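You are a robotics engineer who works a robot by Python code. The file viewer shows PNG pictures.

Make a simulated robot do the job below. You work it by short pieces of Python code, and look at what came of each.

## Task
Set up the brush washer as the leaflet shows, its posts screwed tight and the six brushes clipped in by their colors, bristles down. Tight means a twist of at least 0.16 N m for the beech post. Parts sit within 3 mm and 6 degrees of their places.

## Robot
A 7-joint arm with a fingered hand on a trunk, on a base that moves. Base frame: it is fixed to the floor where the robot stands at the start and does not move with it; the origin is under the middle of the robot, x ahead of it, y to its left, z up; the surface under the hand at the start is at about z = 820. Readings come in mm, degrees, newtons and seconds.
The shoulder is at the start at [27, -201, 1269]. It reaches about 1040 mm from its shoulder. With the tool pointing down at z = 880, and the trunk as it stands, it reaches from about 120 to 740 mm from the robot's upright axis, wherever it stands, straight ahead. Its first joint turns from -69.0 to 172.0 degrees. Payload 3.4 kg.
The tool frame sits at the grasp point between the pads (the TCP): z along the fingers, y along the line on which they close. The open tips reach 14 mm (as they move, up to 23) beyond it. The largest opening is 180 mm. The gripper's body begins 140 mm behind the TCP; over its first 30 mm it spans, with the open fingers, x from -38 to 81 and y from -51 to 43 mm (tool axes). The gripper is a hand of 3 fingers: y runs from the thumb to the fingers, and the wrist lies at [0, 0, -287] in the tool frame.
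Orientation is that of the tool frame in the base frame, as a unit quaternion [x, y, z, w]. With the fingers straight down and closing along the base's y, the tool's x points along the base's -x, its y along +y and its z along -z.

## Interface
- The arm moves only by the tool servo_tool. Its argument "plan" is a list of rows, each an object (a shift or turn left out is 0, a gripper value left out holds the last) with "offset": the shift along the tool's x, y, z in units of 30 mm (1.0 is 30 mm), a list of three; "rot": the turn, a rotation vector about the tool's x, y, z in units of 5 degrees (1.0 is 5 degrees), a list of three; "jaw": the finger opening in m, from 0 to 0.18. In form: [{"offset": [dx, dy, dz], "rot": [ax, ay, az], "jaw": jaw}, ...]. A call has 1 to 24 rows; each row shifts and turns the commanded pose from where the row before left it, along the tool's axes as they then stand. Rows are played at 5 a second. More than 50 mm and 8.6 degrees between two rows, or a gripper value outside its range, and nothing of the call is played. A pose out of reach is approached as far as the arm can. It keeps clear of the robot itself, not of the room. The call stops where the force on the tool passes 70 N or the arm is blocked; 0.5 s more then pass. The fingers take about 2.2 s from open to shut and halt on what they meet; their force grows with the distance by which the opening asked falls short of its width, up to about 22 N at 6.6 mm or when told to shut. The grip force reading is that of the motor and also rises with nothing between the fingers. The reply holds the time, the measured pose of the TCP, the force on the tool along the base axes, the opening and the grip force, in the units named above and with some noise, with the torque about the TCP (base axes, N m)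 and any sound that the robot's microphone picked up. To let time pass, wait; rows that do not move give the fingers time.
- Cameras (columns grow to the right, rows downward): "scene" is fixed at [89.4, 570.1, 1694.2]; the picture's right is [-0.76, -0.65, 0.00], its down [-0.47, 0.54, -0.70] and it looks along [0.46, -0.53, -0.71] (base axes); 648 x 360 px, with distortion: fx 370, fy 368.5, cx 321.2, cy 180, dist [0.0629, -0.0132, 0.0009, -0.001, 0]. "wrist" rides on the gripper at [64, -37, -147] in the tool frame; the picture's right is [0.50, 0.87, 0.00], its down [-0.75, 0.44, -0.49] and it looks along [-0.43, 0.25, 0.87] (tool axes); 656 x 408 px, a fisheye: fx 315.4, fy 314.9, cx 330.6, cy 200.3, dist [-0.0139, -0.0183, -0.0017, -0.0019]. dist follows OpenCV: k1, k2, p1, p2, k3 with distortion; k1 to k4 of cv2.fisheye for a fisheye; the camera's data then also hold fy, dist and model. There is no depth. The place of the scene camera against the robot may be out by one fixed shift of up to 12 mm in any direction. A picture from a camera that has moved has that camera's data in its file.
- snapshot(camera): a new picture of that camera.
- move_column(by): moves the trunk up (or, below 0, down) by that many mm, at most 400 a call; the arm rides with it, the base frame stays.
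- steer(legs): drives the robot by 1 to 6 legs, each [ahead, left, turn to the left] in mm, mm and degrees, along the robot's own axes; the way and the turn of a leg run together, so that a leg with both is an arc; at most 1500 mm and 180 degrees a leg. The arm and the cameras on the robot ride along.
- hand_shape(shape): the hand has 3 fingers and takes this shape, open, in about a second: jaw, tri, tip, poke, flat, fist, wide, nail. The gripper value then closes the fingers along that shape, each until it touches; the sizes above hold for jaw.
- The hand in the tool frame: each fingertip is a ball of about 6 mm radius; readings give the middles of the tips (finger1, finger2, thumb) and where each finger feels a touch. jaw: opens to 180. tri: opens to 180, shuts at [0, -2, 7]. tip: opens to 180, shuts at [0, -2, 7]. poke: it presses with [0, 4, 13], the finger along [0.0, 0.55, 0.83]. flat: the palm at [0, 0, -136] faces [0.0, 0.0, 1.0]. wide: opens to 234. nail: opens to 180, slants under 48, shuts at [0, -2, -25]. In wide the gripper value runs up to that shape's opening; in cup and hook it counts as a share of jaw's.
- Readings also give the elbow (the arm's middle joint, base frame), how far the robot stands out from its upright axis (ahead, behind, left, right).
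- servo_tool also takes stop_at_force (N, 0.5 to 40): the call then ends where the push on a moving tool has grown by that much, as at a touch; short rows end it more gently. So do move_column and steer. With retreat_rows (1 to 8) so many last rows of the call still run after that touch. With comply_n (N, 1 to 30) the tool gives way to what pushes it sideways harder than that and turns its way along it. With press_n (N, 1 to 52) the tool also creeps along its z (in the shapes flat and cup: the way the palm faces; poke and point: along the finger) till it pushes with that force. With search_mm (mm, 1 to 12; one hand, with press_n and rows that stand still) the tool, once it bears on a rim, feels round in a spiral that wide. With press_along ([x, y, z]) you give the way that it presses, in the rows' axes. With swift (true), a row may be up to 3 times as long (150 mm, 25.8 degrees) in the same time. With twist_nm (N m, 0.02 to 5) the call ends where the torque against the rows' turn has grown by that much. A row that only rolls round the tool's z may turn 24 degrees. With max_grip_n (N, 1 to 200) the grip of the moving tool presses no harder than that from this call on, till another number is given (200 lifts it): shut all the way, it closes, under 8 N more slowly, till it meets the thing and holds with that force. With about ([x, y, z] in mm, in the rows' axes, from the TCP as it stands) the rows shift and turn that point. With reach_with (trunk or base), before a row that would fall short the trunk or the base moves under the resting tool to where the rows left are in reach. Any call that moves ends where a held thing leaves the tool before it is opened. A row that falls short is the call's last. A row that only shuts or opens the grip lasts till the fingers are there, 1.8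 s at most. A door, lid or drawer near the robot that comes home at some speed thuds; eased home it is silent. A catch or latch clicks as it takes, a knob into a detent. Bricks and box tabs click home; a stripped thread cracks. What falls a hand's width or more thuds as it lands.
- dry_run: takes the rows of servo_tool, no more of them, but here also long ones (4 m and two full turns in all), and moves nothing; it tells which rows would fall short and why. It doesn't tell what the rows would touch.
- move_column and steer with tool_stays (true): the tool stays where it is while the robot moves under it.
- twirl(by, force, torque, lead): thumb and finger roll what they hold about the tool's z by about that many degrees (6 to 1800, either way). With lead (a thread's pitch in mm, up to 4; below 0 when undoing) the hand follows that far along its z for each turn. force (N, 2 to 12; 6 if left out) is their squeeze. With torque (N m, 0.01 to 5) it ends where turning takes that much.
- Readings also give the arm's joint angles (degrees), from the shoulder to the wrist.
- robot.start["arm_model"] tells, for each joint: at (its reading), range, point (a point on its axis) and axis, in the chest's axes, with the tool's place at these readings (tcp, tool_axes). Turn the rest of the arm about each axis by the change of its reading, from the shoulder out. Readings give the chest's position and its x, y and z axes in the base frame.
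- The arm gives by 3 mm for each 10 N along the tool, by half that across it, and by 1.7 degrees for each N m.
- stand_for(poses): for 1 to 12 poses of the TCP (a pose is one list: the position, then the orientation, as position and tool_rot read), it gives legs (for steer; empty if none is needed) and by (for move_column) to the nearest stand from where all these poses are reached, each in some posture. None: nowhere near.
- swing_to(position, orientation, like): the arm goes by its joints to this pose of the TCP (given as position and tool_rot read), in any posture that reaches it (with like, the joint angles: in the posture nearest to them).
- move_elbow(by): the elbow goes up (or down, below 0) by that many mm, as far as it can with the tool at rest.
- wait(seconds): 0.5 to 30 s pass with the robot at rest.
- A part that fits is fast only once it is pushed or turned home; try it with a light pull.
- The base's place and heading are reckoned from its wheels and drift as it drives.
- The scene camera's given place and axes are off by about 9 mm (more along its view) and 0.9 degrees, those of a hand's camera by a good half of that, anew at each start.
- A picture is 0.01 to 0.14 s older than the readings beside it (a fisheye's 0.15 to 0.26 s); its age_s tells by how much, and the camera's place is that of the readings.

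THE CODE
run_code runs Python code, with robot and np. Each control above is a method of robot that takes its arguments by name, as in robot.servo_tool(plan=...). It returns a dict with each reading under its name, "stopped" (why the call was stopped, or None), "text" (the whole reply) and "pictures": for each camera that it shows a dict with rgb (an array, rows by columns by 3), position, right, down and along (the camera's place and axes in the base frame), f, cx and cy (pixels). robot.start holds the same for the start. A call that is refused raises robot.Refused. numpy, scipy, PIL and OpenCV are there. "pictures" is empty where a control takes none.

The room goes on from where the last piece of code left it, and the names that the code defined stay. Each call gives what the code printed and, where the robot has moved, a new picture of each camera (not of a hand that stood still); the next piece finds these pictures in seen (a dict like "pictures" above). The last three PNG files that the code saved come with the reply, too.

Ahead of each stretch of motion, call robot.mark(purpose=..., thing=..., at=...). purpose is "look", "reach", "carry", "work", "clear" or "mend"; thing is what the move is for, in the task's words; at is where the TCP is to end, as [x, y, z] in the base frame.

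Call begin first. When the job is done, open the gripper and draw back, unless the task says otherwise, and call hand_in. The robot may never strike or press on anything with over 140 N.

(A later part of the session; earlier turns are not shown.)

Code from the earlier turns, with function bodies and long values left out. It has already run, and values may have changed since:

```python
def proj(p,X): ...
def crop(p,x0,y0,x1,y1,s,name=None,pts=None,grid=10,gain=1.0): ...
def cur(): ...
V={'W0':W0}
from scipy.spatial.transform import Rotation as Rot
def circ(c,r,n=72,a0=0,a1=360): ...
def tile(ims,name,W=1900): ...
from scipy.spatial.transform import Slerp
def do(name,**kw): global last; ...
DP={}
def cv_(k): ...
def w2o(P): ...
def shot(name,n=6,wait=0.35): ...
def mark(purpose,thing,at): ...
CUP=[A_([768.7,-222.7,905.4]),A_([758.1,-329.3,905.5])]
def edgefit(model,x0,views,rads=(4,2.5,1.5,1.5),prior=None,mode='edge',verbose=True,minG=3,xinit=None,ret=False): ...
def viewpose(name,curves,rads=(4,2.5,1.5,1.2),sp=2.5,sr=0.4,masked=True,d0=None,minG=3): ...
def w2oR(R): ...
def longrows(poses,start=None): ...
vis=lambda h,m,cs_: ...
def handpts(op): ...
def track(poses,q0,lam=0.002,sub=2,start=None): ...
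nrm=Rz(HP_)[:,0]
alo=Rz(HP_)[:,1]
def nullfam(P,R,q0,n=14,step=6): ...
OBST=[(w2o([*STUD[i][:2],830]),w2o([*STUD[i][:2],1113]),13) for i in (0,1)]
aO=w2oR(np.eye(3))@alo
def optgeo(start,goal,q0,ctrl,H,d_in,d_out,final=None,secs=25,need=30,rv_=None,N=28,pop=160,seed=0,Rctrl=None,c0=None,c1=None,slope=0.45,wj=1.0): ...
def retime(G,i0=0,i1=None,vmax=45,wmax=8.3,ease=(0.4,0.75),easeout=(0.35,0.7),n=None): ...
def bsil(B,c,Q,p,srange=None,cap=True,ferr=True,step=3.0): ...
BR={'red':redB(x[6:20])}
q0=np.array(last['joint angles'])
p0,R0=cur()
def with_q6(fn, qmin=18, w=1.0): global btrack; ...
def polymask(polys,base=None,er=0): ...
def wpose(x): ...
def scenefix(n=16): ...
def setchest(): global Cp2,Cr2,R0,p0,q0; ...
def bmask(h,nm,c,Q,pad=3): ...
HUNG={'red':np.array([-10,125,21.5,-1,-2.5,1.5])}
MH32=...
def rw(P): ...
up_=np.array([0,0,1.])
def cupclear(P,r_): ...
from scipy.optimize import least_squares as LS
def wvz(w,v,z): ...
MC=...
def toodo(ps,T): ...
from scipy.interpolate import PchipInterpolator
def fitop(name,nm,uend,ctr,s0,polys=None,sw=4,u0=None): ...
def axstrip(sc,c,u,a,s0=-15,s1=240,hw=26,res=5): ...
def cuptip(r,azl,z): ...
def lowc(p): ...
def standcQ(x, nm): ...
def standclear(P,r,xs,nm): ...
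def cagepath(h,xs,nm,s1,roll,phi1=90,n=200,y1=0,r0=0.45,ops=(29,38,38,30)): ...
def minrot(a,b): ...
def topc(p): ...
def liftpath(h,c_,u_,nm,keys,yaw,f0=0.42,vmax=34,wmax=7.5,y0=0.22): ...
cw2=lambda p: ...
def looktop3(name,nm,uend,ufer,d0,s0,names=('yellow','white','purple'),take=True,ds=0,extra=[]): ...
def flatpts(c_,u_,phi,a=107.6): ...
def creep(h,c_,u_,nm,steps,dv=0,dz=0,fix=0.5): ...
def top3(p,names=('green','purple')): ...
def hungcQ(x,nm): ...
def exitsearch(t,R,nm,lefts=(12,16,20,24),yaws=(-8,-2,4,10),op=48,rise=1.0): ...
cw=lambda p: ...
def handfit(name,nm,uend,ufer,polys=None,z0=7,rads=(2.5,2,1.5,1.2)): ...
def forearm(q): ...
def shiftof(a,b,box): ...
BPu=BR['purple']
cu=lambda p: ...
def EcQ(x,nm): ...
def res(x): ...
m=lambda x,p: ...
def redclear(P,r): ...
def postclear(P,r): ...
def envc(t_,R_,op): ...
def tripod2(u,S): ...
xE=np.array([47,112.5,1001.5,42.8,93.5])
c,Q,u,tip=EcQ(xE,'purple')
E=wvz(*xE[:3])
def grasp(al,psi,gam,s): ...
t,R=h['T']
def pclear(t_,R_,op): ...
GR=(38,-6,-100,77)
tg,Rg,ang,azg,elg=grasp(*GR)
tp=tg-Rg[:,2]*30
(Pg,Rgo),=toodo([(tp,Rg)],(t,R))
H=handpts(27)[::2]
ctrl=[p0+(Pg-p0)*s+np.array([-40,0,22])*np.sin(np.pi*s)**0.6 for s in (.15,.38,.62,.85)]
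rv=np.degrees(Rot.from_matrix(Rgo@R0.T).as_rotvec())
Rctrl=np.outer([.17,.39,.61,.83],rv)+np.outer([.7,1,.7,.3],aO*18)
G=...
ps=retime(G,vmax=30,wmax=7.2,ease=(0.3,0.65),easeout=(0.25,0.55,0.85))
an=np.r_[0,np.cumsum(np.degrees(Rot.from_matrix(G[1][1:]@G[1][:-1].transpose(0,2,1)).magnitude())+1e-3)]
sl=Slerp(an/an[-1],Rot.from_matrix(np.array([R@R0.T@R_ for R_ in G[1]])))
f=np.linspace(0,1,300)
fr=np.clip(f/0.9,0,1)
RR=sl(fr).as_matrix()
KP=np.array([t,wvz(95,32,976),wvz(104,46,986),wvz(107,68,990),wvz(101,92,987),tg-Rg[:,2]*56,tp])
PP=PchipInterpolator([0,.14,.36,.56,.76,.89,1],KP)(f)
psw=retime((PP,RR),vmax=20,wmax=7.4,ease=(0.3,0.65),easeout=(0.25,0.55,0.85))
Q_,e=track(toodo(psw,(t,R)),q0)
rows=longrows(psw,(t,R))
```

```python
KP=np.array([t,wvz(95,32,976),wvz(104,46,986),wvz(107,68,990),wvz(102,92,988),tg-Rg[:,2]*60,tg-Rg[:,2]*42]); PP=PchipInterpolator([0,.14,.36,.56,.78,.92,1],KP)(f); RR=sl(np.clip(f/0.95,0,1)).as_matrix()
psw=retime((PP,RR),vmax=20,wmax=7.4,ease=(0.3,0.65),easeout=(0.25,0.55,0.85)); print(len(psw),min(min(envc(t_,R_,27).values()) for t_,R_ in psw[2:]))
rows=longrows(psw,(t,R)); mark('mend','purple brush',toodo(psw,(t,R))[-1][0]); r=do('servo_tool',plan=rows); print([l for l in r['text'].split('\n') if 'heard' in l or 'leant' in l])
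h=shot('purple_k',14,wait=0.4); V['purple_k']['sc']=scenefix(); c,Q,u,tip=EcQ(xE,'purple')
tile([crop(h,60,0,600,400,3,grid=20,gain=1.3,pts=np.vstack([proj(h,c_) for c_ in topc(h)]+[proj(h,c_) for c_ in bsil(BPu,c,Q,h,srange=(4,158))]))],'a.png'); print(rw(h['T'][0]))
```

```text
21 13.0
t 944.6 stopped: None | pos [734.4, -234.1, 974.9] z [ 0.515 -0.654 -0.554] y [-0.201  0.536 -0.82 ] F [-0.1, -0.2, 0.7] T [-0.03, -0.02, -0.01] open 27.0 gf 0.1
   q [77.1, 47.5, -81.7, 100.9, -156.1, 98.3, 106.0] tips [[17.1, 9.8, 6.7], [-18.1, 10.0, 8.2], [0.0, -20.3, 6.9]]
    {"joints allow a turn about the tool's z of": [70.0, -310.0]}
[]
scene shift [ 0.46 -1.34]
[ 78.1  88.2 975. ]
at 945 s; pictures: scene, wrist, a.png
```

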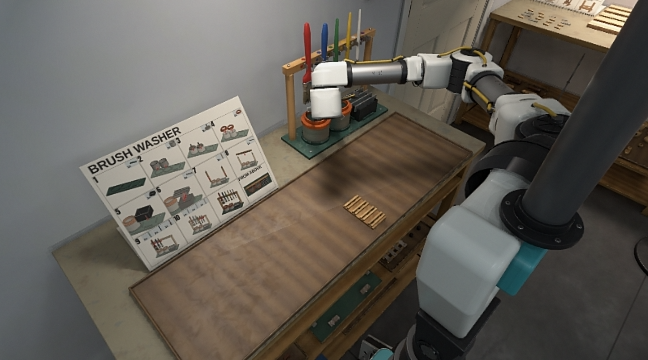

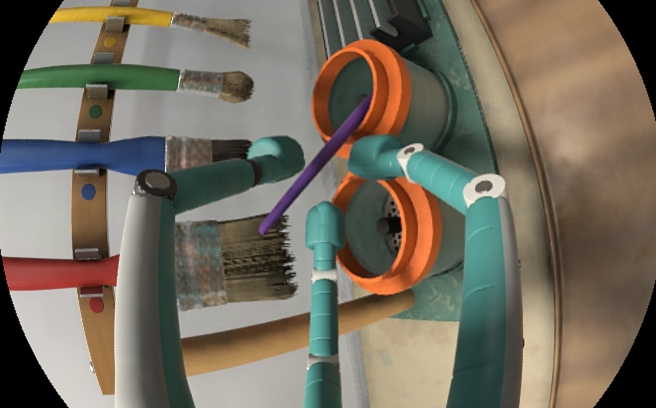

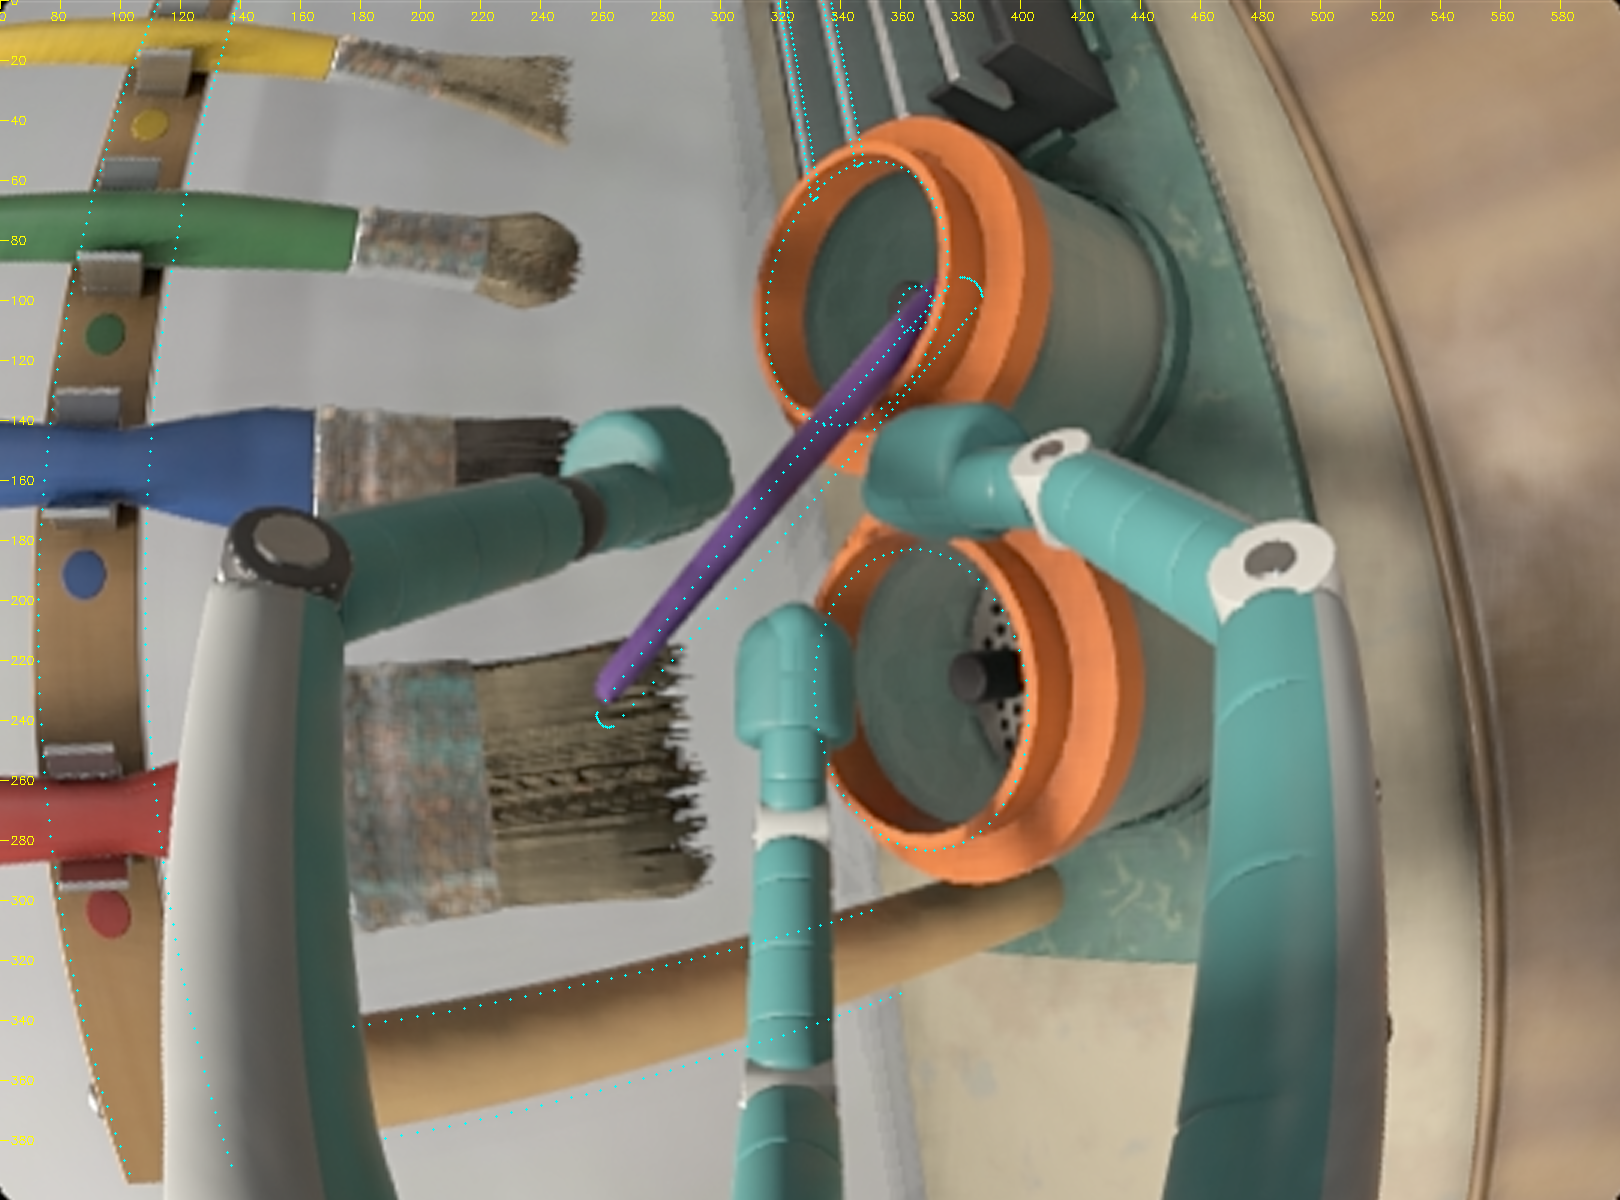

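```python
ck=lambda p:topc(p)[:2]+[circ((*CUP[0][:2],897),6.5,16)]+topc(p)[3:7]
V['purple_k']['mask']=polymask(MH32+[[(255,225),(368,90),(376,104),(266,238)]])
h=viewpose('purple_k',ck,rads=(6,5,4,3,2,1.5,1.2),sp=4,sr=0.5,minG=5); t,R=h['T']; print(rw(t))
hj=cv_('purple_j'); hj['mask']=polymask(MH32+[[(330,80),(345,92),(385,116),(400,100),(400,60)]]); h['mask']=polymask(MH32+[[(372,80),(400,80),(400,140),(352,140),(368,108)]])
def res(x):
    c,Q,u,tip=EcQ(x,'purple'); E=wvz(*x[:3]); out=[proj(hj,(E-u*0.5)[None])[0]-(342.8,189.5),proj(h,(E-u*0.5)[None])[0]-(262,230.5)]
    for p,uv in ((hj,(360.5,106)),(h,(361,109))):
        a,b=proj(p,np.array([E-u*90,E-u*125])); d=(b-a)/np.linalg.norm(b-a); out.append([np.cross(np.r_[d,0],np.r_[np.array(uv)-a,0])[2]])
    return np.r_[np.concatenate(out),(tip[2]-852)*0.1]
s=LS(res,xE); print(s.x.round(1),s.fun.round(1)); m=lambda x,p:bsil(BPu,*EcQ(x,'purple')[:2],p,srange=(4,125 if p is h else 112),step=2,ferr=False)
xE=edgefit(m,s.x,[h,hj],rads=(2.5,2,1.5,1.2),prior=[2,2,2,1.5,2],minG=4); c,Q,u,tip=EcQ(xE,'purple'); E=wvz(*xE[:3]); print('tip',rw(tip),cupclear(tip+np.outer(np.arange(0,140,2.),u),np.interp(np.arange(0,140,2.),[0,15,45,140],[1,2.3,4.8,5])))
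e1=-nrm-u*(-nrm@u); e1/=np.linalg.norm(e1); e2=np.cross(u,e1); e2*=np.sign(e2[2])
tile([crop(h,60,0,460,400,3.2,grid=20,gain=1.3,pts=np.vstack([vis(h,V['purple_k']['mask'],ck(h)),vis(h,h['mask'],m(xE,h))]+[proj(h,c_) for n in('red','blue') for c_ in bsil(BR[n],*wpose(HUNG[n]),h)]))],'a.png')
```

```text
purple_k pose corr [ 0.52  3.83 -0.38  0.19  0.51 -0.55]
[ 78.   92.  974.6]
[  47.8  110.5 1000.5   44.4   95.9] [ 0.9 -0.2 -0.6 -0.3  0.  -0.   0.2]
[  47.83  111.36 1001.1    43.35   94.15] n 154 med 0.25
tip [ 58.  -29.2 851.8] (np.float64(-1.0), np.float64(3.1), np.float64(-0.4))
at 945 s; pictures: a.png
```

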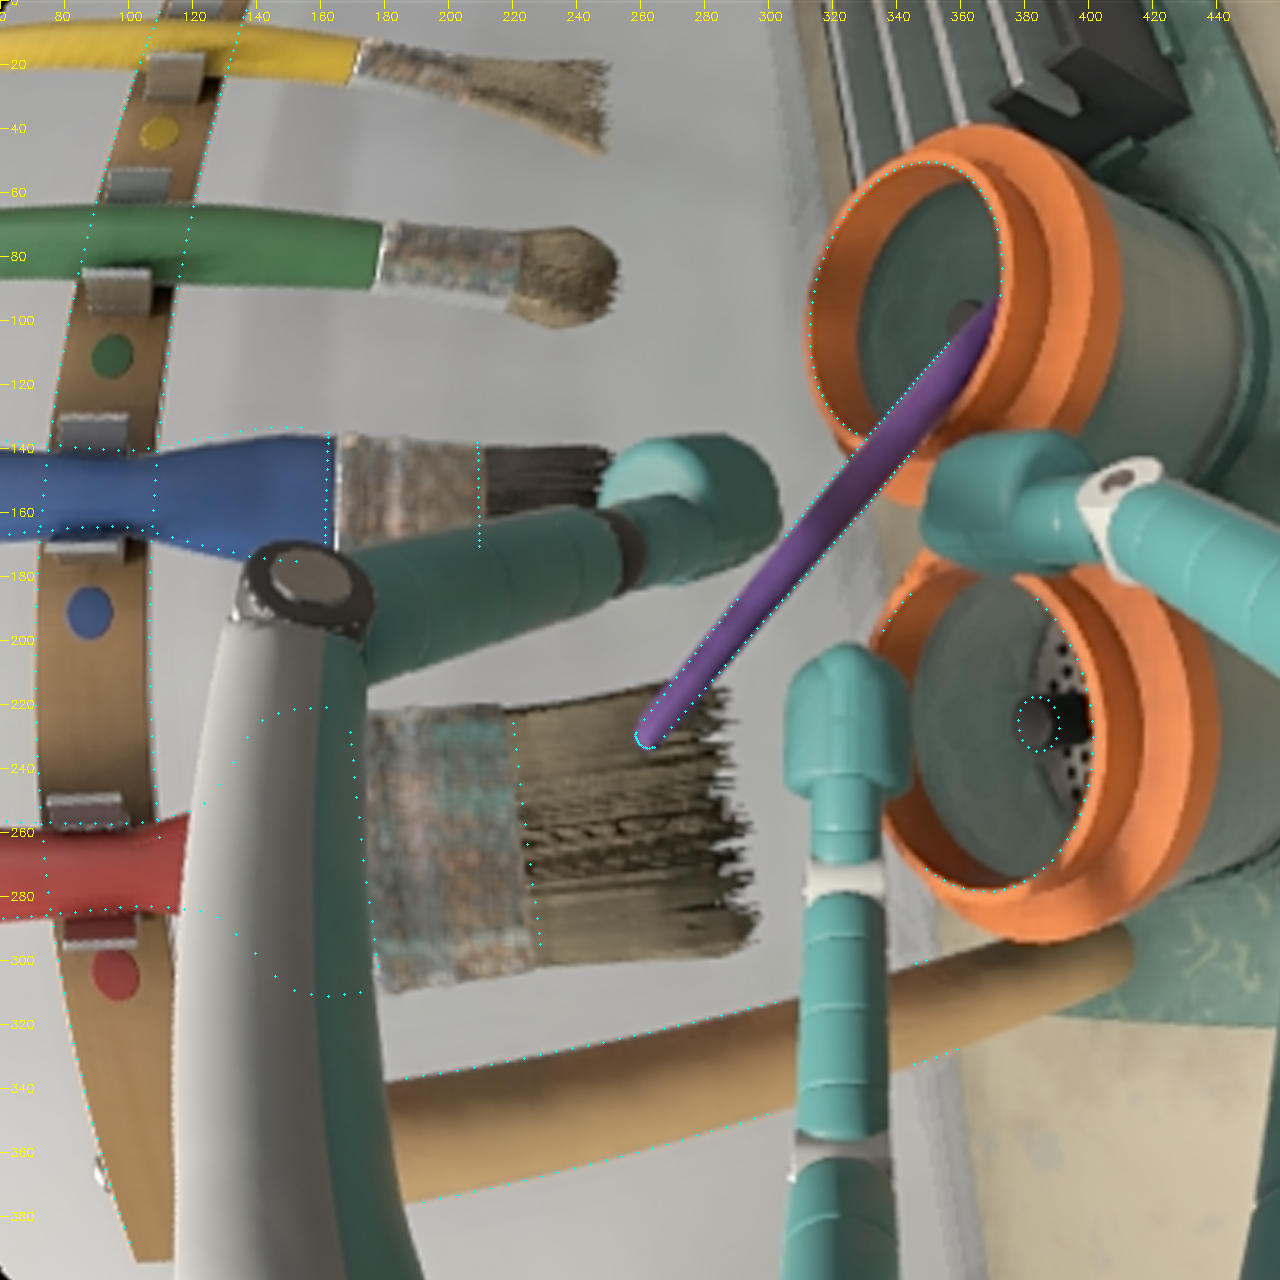

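```python
tg,Rg,ang,azg,elg=grasp(38,-6,-100,78.5); setchest(); sl=Slerp([0,1],Rot.from_matrix([R,Rg])); d=tg-t; da=Rg[:,2]*(d@Rg[:,2]); print(d@Rg,ang)
ps=[(t+da*a+(d-da)*b,sl(min(b,1)).as_matrix()) for a,b in zip(np.cumsum([.1,.2,.22,.2,.15,.09,.04]),np.cumsum([.35,.4,.2,.05,0,0,0]))]
for t_,R_ in ps: print(rw(t_),pclear(t_,R_,27),{k:v for k,v in envc(t_,R_,27).items() if v<20})
rows=longrows(ps,(t,R)); mark('mend','purple brush',toodo(ps,(t,R))[-1][0]); r=do('servo_tool',plan=rows,stop_at_force=1.8)
h=shot('purple_l',14,wait=0.4); V['purple_l']['mask']=polymask(MH32+[[(235,255),(368,95),(380,110),(250,270)]]); h=viewpose('purple_l',ck,rads=(4,3,2,1.5,1.2),sp=4,sr=0.5,minG=5,d0=DP['purple_k']); t,R=h['T']; print('to go',((tg-t)@R).round(1))
tile([crop(h,180,0,460,330,3.8,grid=20,gain=1.3,pts=np.vstack([vis(h,V['purple_l']['mask'],ck(h))]+[proj(h,c_) for c_ in bsil(BPu,c,Q,h,srange=(4,135),ferr=False)]))],'a.png')
```

```text
[ 6.03869673  1.89029646 46.28785068] 144.4349716909429
[ 77.1  88.3 971.2] 12.8 {'red': 10.5}
[ 73.9  81.6 965.2] 9.9 {'red': 9.6}
[ 69.1  74.9 959.1] 7.0 {'blue': 18.3, 'red': 8.8, 'ring': 17.2}
[ 64.1  69.1 953.8] 5.9 {'blue': 15.6, 'red': 9.1, 'ring': 10.4}
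[ 60.1  64.9 950. ] 6.3 {'blue': 13.3, 'red': 10.8, 'ring': 5.6}
[ 57.7  62.4 947.7] 6.7 {'blue': 11.8, 'red': 10.1, 'ring': 3.0}
[ 56.6  61.2 946.7] 5.6 {'blue': 11.4, 'red': 9.9, 'ring': 2.0}
t 947.1 stopped: None | pos [752.9, -266.3, 947.2] z [ 0.521 -0.654 -0.548] y [-0.191  0.537 -0.822] F [-0.7, 0.3, -0.7] T [-0.01, -0.01, 0.0] open 27.0 gf 0.1
   q [75.3, 48.3, -82.9, 95.5, -158.0, 91.3, 106.0] tips [[17.1, 9.8, 6.7], [-18.1, 10.0, 8.2], [0.0, -20.3, 6.9]]
    {"joints allow a turn about the tool's z of": [70.0, -310.0]}
purple_l pose corr [-1.59  3.4  -0.73  0.13  0.7  -0.56]
to go [-0.1 -1.3 -0.3]
at 947 s; pictures: scene, wrist, a.png
```

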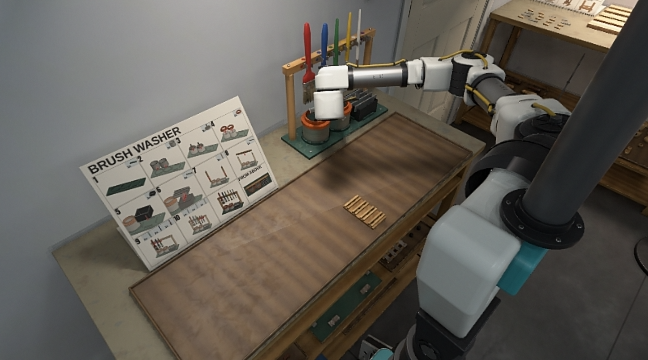

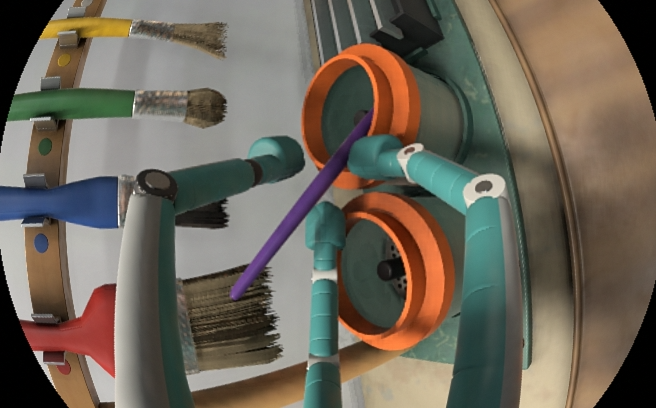

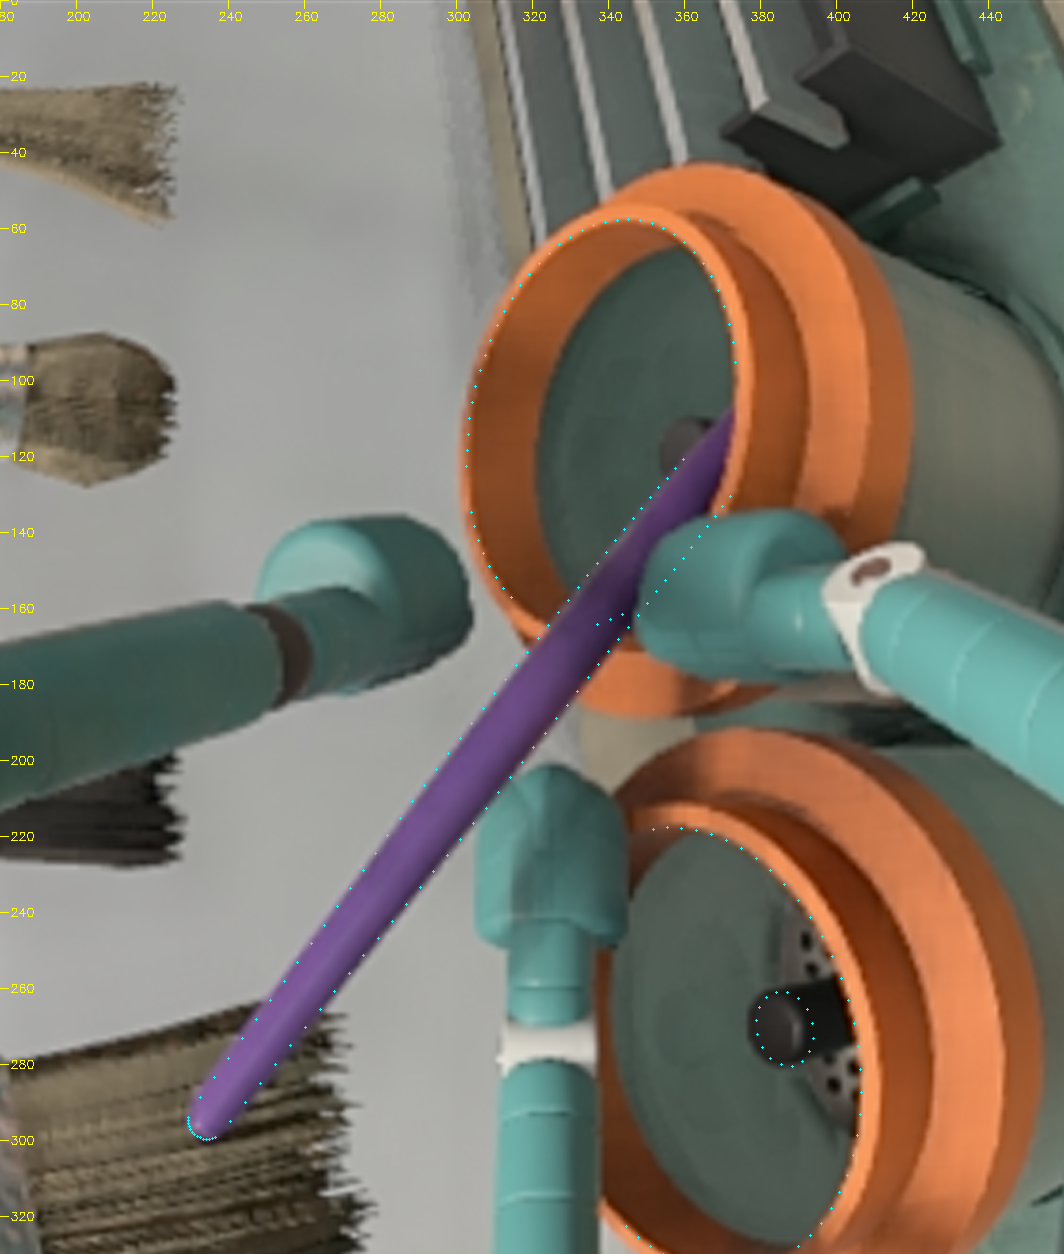

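```python
mark('mend','purple brush',cur()[0]+cur()[1]@[0,-1.3,0])
r=do('servo_tool',plan=[{'offset':[0,-0.8/30,-0.2/30],'jaw':0.021},{'offset':[0,-0.5/30,0],'jaw':0.016},{'jaw':0.0025},{}],max_grip_n=6.0)
h=shot('purple_m',12,wait=0.3); DP['purple_m']=DP['purple_l'].copy(); V['purple_m']['mask']=polymask(MC+[[(225,290),(368,95),(380,110),(240,305)]]); h=viewpose('purple_m',ck,rads=(3,2,1.5,1.2),sp=4,sr=0.5,minG=5,d0=DP['purple_l']); t,R=h['T']
tile([crop(h,180,0,460,330,3.8,grid=20,gain=1.3,pts=np.vstack([vis(h,V['purple_m']['mask'],ck(h))]+[proj(h,c_) for c_ in bsil(BPu,c,Q,h,srange=(4,135),ferr=False)]))],'a.png')
```

```text
t 949.0 stopped: None | pos [751.7, -266.6, 947.6] z [ 0.52  -0.656 -0.548] y [-0.191  0.535 -0.823] F [-1.4, 0.4, -0.8] T [0.01, 0.0, -0.03] open 14.1 gf 5.9
   q [75.3, 48.5, -82.9, 95.7, -157.9, 91.4, 106.0] tips [[8.7, 4.9, 5.0], [-6.7, 4.5, 6.1], [0.7, -10.8, 7.0]]
    {'mean force': [-0.76, 0.1, -0.15], 'touch': [[8.0, 1.9, 9.4], [-4.2, 2.1, 5.3], [-0.1, -6.1, 4.8]], "joints allow a turn about the tool's z of": [70.0, -310.0]}
purple_m pose corr [ 0.2   2.29 -0.66  0.09  0.67 -0.67]
at 949 s; pictures: scene, wrist, a.png
```

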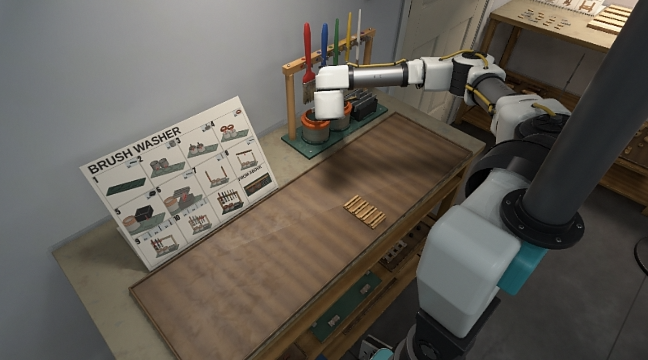

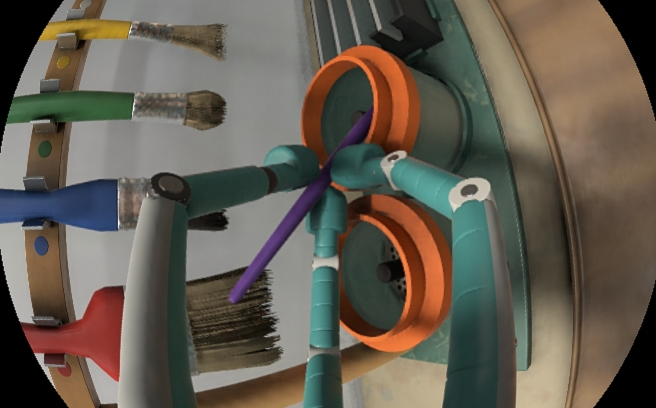

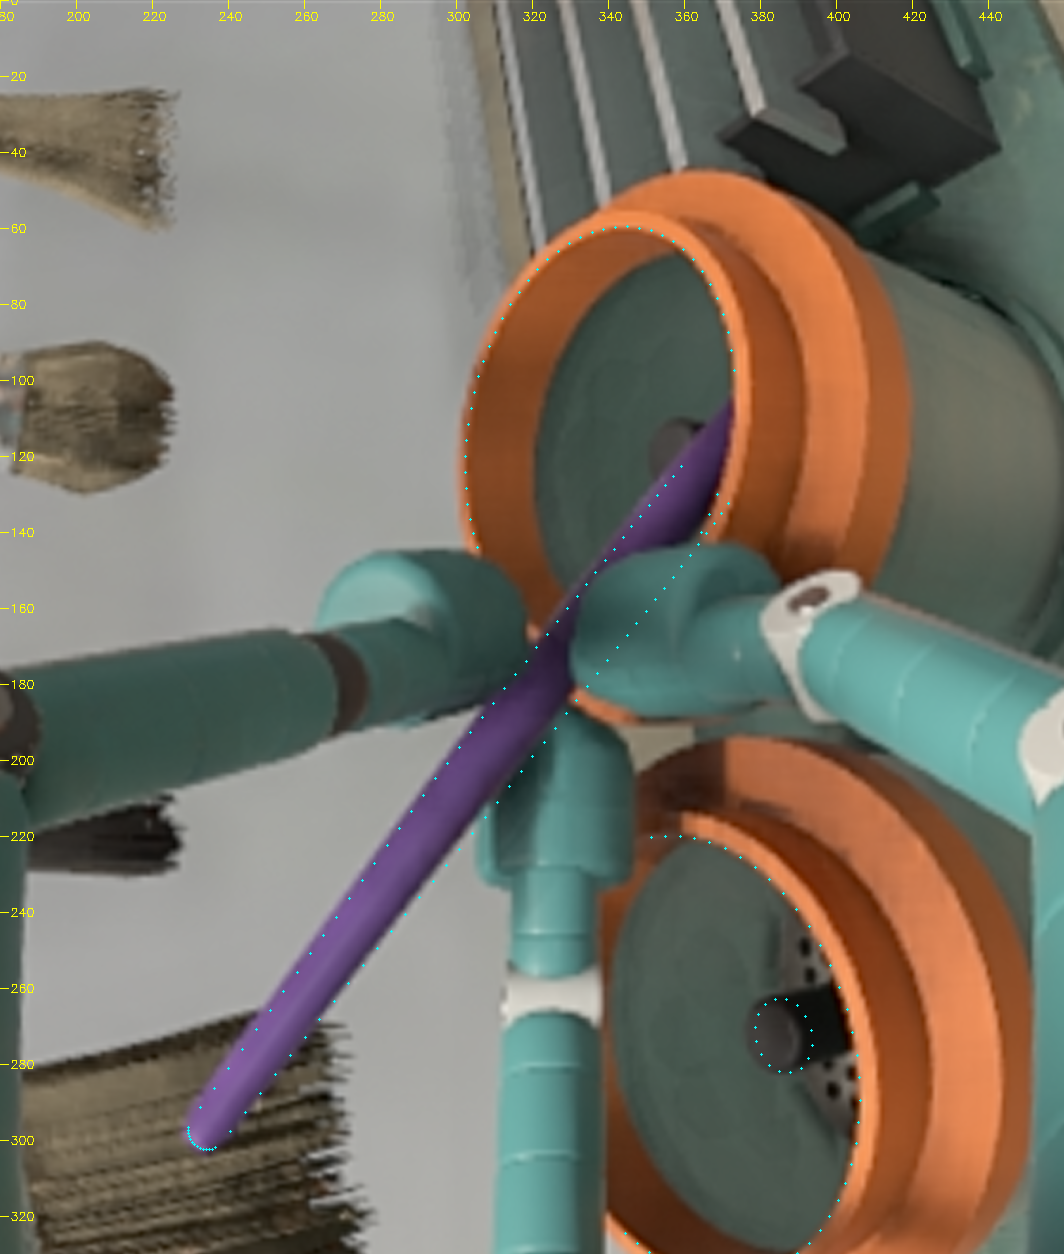

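```python
setchest(); t,R=h['T']; c,Q,u,tip=EcQ(xE,'purple'); E=wvz(*xE[:3]); pv=np.array([0.3,-1.0,6.2]); pin0=t+R@pv; s0_=(E-pin0)@u; Lp=205.3-s0_; print('pinch s',s0_.round(1),'off',np.linalg.norm(np.cross(E-pin0,u)).round(1))
dd=lambda azl,th:up_*np.cos(np.radians(th))+np.sin(np.radians(th))*(-nrm*np.cos(np.radians(azl))+alo*np.sin(np.radians(azl)))
f=np.linspace(0,1,240); sm=lambda x:np.clip(x,0,1)**2*(3-2*np.clip(x,0,1))
TIP=PchipInterpolator([0,.15,.4,.7,1],np.array([tip,wvz(61,-22,860),wvz(65,-8,868),wvz(66,5,871),wvz(66,10,871)]))(f)
LE=PchipInterpolator([0,.15,.4,.7,1],np.array([[43.3,94],[33,87],[20,65],[12.5,28],[11.2,8]]))(f); UB=np.array([dd(a,th) for th,a in LE])
def erect(yaw,red):
    PP=[];RR=[]; Rk=R.copy(); up0=u
    for ff,tp_,ub in zip(f,TIP,UB):
        Rk=minrot(up0,ub)@Rk; up0=ub; R1=Rot.from_rotvec(ub*np.radians(yaw*sm((ff-0.1)/0.9))).as_matrix()@Rk; b=-R1[:,2]
        bf=dd(0,19); g=sm((ff-0.3)/0.7); bt=b+(minrot(UB[-1],ub)@bf-b)*g*red; bt/=np.linalg.norm(bt); R2=minrot(b,bt)@R1
        PP.append(tp_+ub*Lp+(pin0-tip-u*Lp)*(1-sm(ff*3))-R2@pv); RR.append(R2)
    return np.array(PP),np.array(RR)
for yaw in (0,-25):
    G=erect(yaw,1); ps=retime(G,vmax=12,wmax=5.5,ease=(0.3,0.65),easeout=(0.3,0.65)); Q_,e=track(toodo(ps,(t,R)),q0); Re=minrot(ps[-1][1][:,2],-up_)@ps[-1][1]; print('yaw',yaw,len(ps),e,'gam',(np.degrees(np.arctan2(Re[1,1],Re[0,1]))+95.65)-360)
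    for (t_,R_),q in zip(ps,Q_[1:]): print(rw(t_+R_@pv),R_[:,2].round(2),q.round(0),{k:v for k,v in envc(t_,R_,10).items() if v<25})
for i in range(0,240,20): print(f[i].round(2),[float(v) for v in cupclear(TIP[i]+np.outer(np.arange(0,120,2.),UB[i]),np.interp(np.arange(0,120,2.),[0,15,45,140],[1,2.3,4.8,5]))])
```

```text
pinch s 80.7 off 2.0
yaw 0 14 0.0013875880302642925 gam -156.04100503140813
[ 55.3  54.8 945.6] [ 0.52 -0.64 -0.57] [  75.   50.  -82.   96. -157.   90.  106.] {'blue': 17.9, 'red': 11.9, 'ring': 4.5}
[ 58.2  52.2 951.6] [ 0.53 -0.61 -0.58] [  75.   52.  -81.   98. -156.   88.  107.] {'blue': 18.4, 'red': 11.1, 'ring': 9.0}
[ 62.9  48.  960.3] [ 0.56 -0.56 -0.61] [  75.   56.  -80.  100. -153.   84.  107.] {'blue': 21.5, 'green': 24.6, 'red': 16.8, 'ring': 16.4}
[ 68.1  43.7 968.2] [ 0.6  -0.5  -0.62] [  75.   60.  -78.  103. -150.   80.  108.] {'blue': 23.5, 'green': 24.0, 'red': 24.7, 'ring': 23.6}
[ 73.7  39.2 975.2] [ 0.63 -0.44 -0.63] [  74.   64.  -77.  105. -148.   75.  109.] {'blue': 24.5}
[ 79.3  34.3 981.4] [ 0.66 -0.38 -0.64] [  74.   68.  -75.  106. -144.   69.  109.] {}
[ 84.2  29.3 986.2] [ 0.67 -0.31 -0.68] [  74.   71.  -74.  105. -138.   65.  107.] {}
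[ 87.5  24.8 989.3] [ 0.64 -0.25 -0.73] [  74.   72.  -73.  102. -130.   62.  103.] {}
[ 89.1  21.3 991.2] [ 0.59 -0.2  -0.78] [  75.   72.  -73.   98. -122.   63.   97.] {}
[ 89.6  18.6 992.4] [ 0.53 -0.15 -0.83] [  76.   71.  -72.   93. -115.   65.   92.] {}
[ 90.   17.  992.8] [ 0.47 -0.12 -0.88] [  78.   69.  -72.   88. -109.   69.   87.] {}
[ 90.1  15.5 993. ] [ 0.39 -0.08 -0.92] [  79.   66.  -72.   82. -105.   74.   82.] {}
[ 90.   14.5 993.2] [ 0.34 -0.05 -0.94] [  80.   64.  -71.   78. -103.   77.   80.] {}
[ 90.   13.4 993.2] [ 0.32 -0.03 -0.95] [  80.   64.  -71.   76. -101.   78.   78.] {}
yaw -25 16 0.00135878617239844 gam -179.97298278662487
[ 55.3  54.8 945.6] [ 0.52 -0.64 -0.57] [  75.   49.  -82.   96. -157.   90.  106.] {'blue': 17.9, 'red': 11.9, 'ring': 4.4}
[ 58.1  52.2 951.5] [ 0.53 -0.61 -0.58] [  75.   52.  -81.   98. -156.   88.  107.] {'blue': 18.4, 'red': 11.1, 'ring': 8.9}
[ 62.9  48.1 960.2] [ 0.56 -0.56 -0.61] [  75.   56.  -80.  100. -153.   84.  107.] {'blue': 21.5, 'green': 24.7, 'red': 16.7, 'ring': 16.3}
[ 68.   43.8 968. ] [ 0.6  -0.51 -0.62] [  75.   59.  -78.  103. -151.   81.  109.] {'blue': 23.3, 'green': 24.1, 'red': 24.4, 'ring': 23.3}
[ 73.4  39.4 974.9] [ 0.63 -0.46 -0.63] [  74.   63.  -77.  105. -149.   77.  111.] {'blue': 23.9}
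[ 78.6  34.9 980.7] [ 0.65 -0.42 -0.63] [  73.   66.  -75.  107. -147.   73.  114.] {}
[ 83.   30.6 985.1] [ 0.65 -0.39 -0.65] [  73.   68.  -74.  107. -144.   71.  116.] {}
[ 86.1  27.  987.9] [ 0.64 -0.36 -0.68] [  73.   69.  -73.  105. -140.   70.  117.] {}
[ 88.1  23.7 989.9] [ 0.6  -0.33 -0.73] [  74.   69.  -72.  103. -134.   70.  116.] {}
[ 89.1  21.  991.3] [ 0.57 -0.29 -0.77] [  74.   69.  -71.   99. -128.   70.  115.] {}
[ 89.5  19.  992.3] [ 0.52 -0.25 -0.82] [  75.   68.  -70.   95. -122.   71.  112.] {}
[ 89.9  17.5 992.7] [ 0.47 -0.2  -0.86] [  76.   67.  -69.   91. -117.   73.  110.] {}
[ 90.1  16.3 992.9] [ 0.42 -0.15 -0.9 ] [  76.   66.  -68.   86. -112.   75.  107.] {}
[ 90.1  15.2 993.1] [ 0.37 -0.1  -0.93] [  77.   64.  -67.   81. -108.   77.  105.] {}
[ 90.   14.3 993.2] [ 0.33 -0.05 -0.94] [  77.   63.  -67.   77. -105.   79.  103.] {'blue': 24.5, 'rail': 24.4}
[ 90.   13.4 993.2] [ 0.32 -0.03 -0.95] [  77.   63.  -67.   76. -103.   79.  102.] {'blue': 23.7, 'rail': 23.3}
0.0 [-0.9, 3.1, -0.4]
0.08 [3.3, 6.1, 7.3]
0.17 [7.7, 9.2, 9.1]
0.25 [11.6, 12.3, 6.8]
0.33 [14.2, 14.4, 4.0]
0.42 [15.4, 13.2, 2.1]
0.5 [15.5, 12.5, 0.8]
0.59 [14.4, 12.4, 0.1]
0.67 [13.8, 12.1, -0.1]
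0.75 [13.7, 11.9, -0.3]
0.84 [13.7, 11.8, -0.4]
0.92 [13.7, 11.8, -0.4]
at 949 s; pictures: none, as the robot has not moved
```

```python
G=erect(-25,1); ps=retime(G,vmax=12,wmax=5.5,ease=(0.3,0.65),easeout=(0.3,0.65)); rows=longrows(ps,(t,R)); print(robot.dry_run(plan=rows)['text'][:30])
mark('mend','purple brush',toodo(ps,(t,R))[-1][0]); r=do('servo_tool',plan=rows,max_grip_n=2.6); print([l for l in r['text'].split('\n') if 'heard' in l or 'leant' in l])
h=shot('purple_n',14,wait=0.4); V['purple_n']['sc']=scenefix(); DP['purple_n']=np.array([0.5,2,-1,0,0.3,0]); h=cv_('purple_n'); sc=V['purple_n']['sc']; sc['position']=np.array(V['green_a']['sc']['position'])
tile([crop(h,150,0,500,330,3.6,grid=20,gain=1.3,pts=np.vstack([proj(h,c_) for c_ in topc(h)])),crop(sc,310,50,380,125,8,grid=10,gain=1.5)],'a.png'); print(rw(h['T'][0]))
```

```text
every row is in reach
fingerti
t 952.7 stopped: None | pos [712.4, -310.7, 1001.6] z [ 0.334 -0.031 -0.942] y [ 0.082  0.997 -0.004] F [-0.6, -0.2, -0.2] T [0.02, 0.01, 0.02] open 12.0 gf 2.5
   q [77.4, 63.3, -66.8, 76.9, -103.3, 79.5, 102.1] tips [[8.4, 4.4, 5.3], [-7.2, 3.5, 5.9], [0.7, -10.8, 7.0]]
    {'touch': [[3.9, 1.3, 6.5], [-4.4, 1.3, 6.5], [0.0, -6.4, 6.3]], "joints allow a turn about the tool's z of": [70.0, -270.0]}
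[]
scene shift [ 0.38 -1.4 ]
[ 92.3  12.5 999.8]
at 953 s; pictures: scene, wrist, a.png
```

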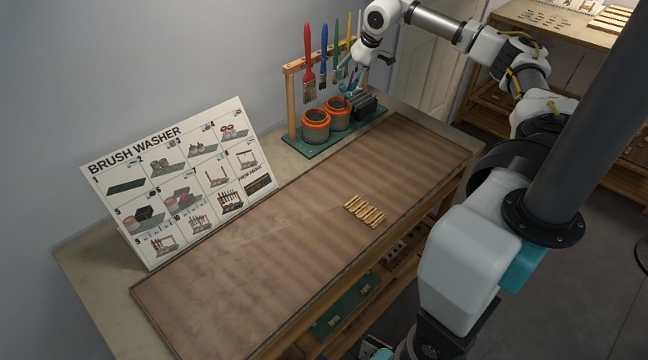

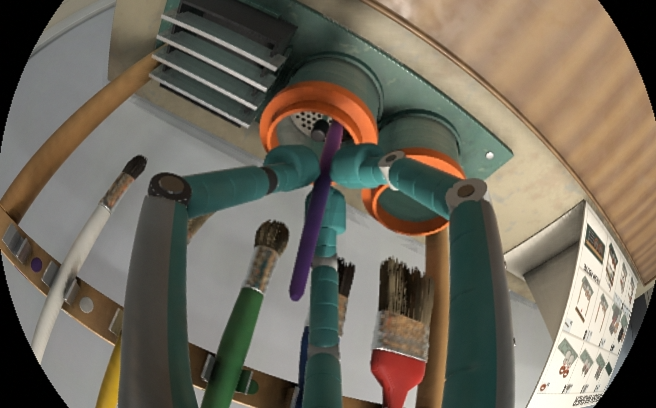

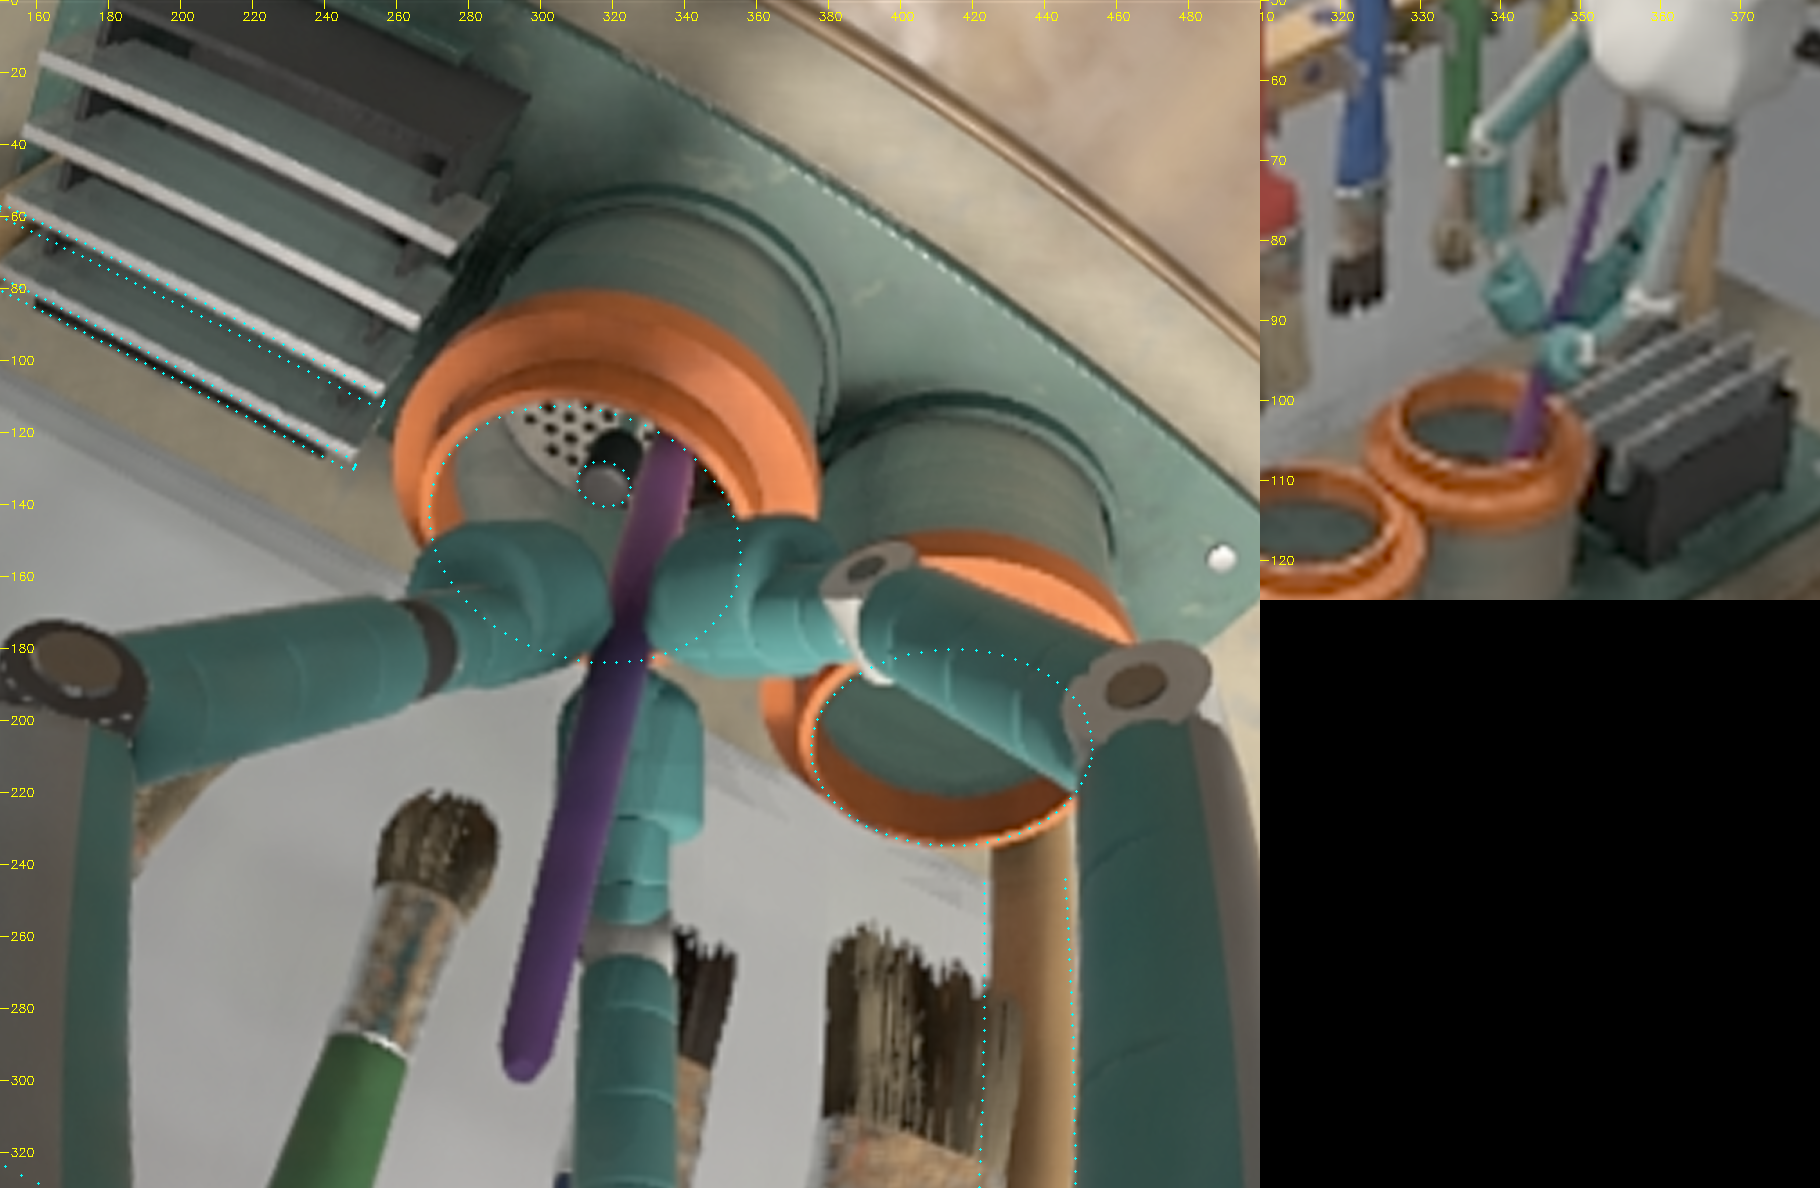

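```python
c_,u_,x_,f,pts=fitop('purple_n','purple',(295.5,296),np.array([0.2,-1.2,6.0]),80,sw=3)
t,R=h['T']; y=np.cross(u_,[1,0,0]); y/=np.linalg.norm(y); QT=np.stack([-u_,y,np.cross(-u_,y)],1); V['purple_n']['mask']=polymask(MC+bmask(h,'purple',t+R@c_,R@QT,pad=4))
h=viewpose('purple_n',topc,rads=(5,4,3,2,1.5,1.2),sp=4,sr=0.6,minG=5,d0=DP['purple_n']); t,R=h['T']; uW=R@u_; cW=t+R@c_; print(rw(cW),rw(cW+uW*100.6),np.degrees([uW@nrm,-uW@alo]).round(1),cupclear(cW+np.outer(np.arange(0,100,2.),uW),4.8))
Re=minrot(uW,-up_)@R; print('tilt of hand with brush upright',np.degrees([Re[:,2]@nrm,-Re[:,2]@alo]).round(1))
tile([crop(h,150,0,500,330,3,grid=20,gain=1.3,pts=np.vstack([vis(h,V['purple_n']['mask'],topc(h)),pts])),axstrip(sc,cW,uW,104.7)],'a.png')
```

```text
[ 0.03  0.07 87.61 -0.04 -2.03] n 72 med 0.41
pinch s 87.6 lever 17.1 fan dir in tool [0.033 0.075 0.997] off axis 4.7 clip point [ 0.5 -0.8 23. ]
purple_n pose corr [ 0.76  2.82 -2.37 -0.71 -0.88 -0.02]
[ 84.5  12.4 976.7] [ 52.4  18.9 881.6] [18.3 -3.7] (np.float64(2.3), np.float64(20.8), np.float64(7.9))
tilt of hand with brush upright [2.  4.2]
at 953 s; pictures: a.png
```

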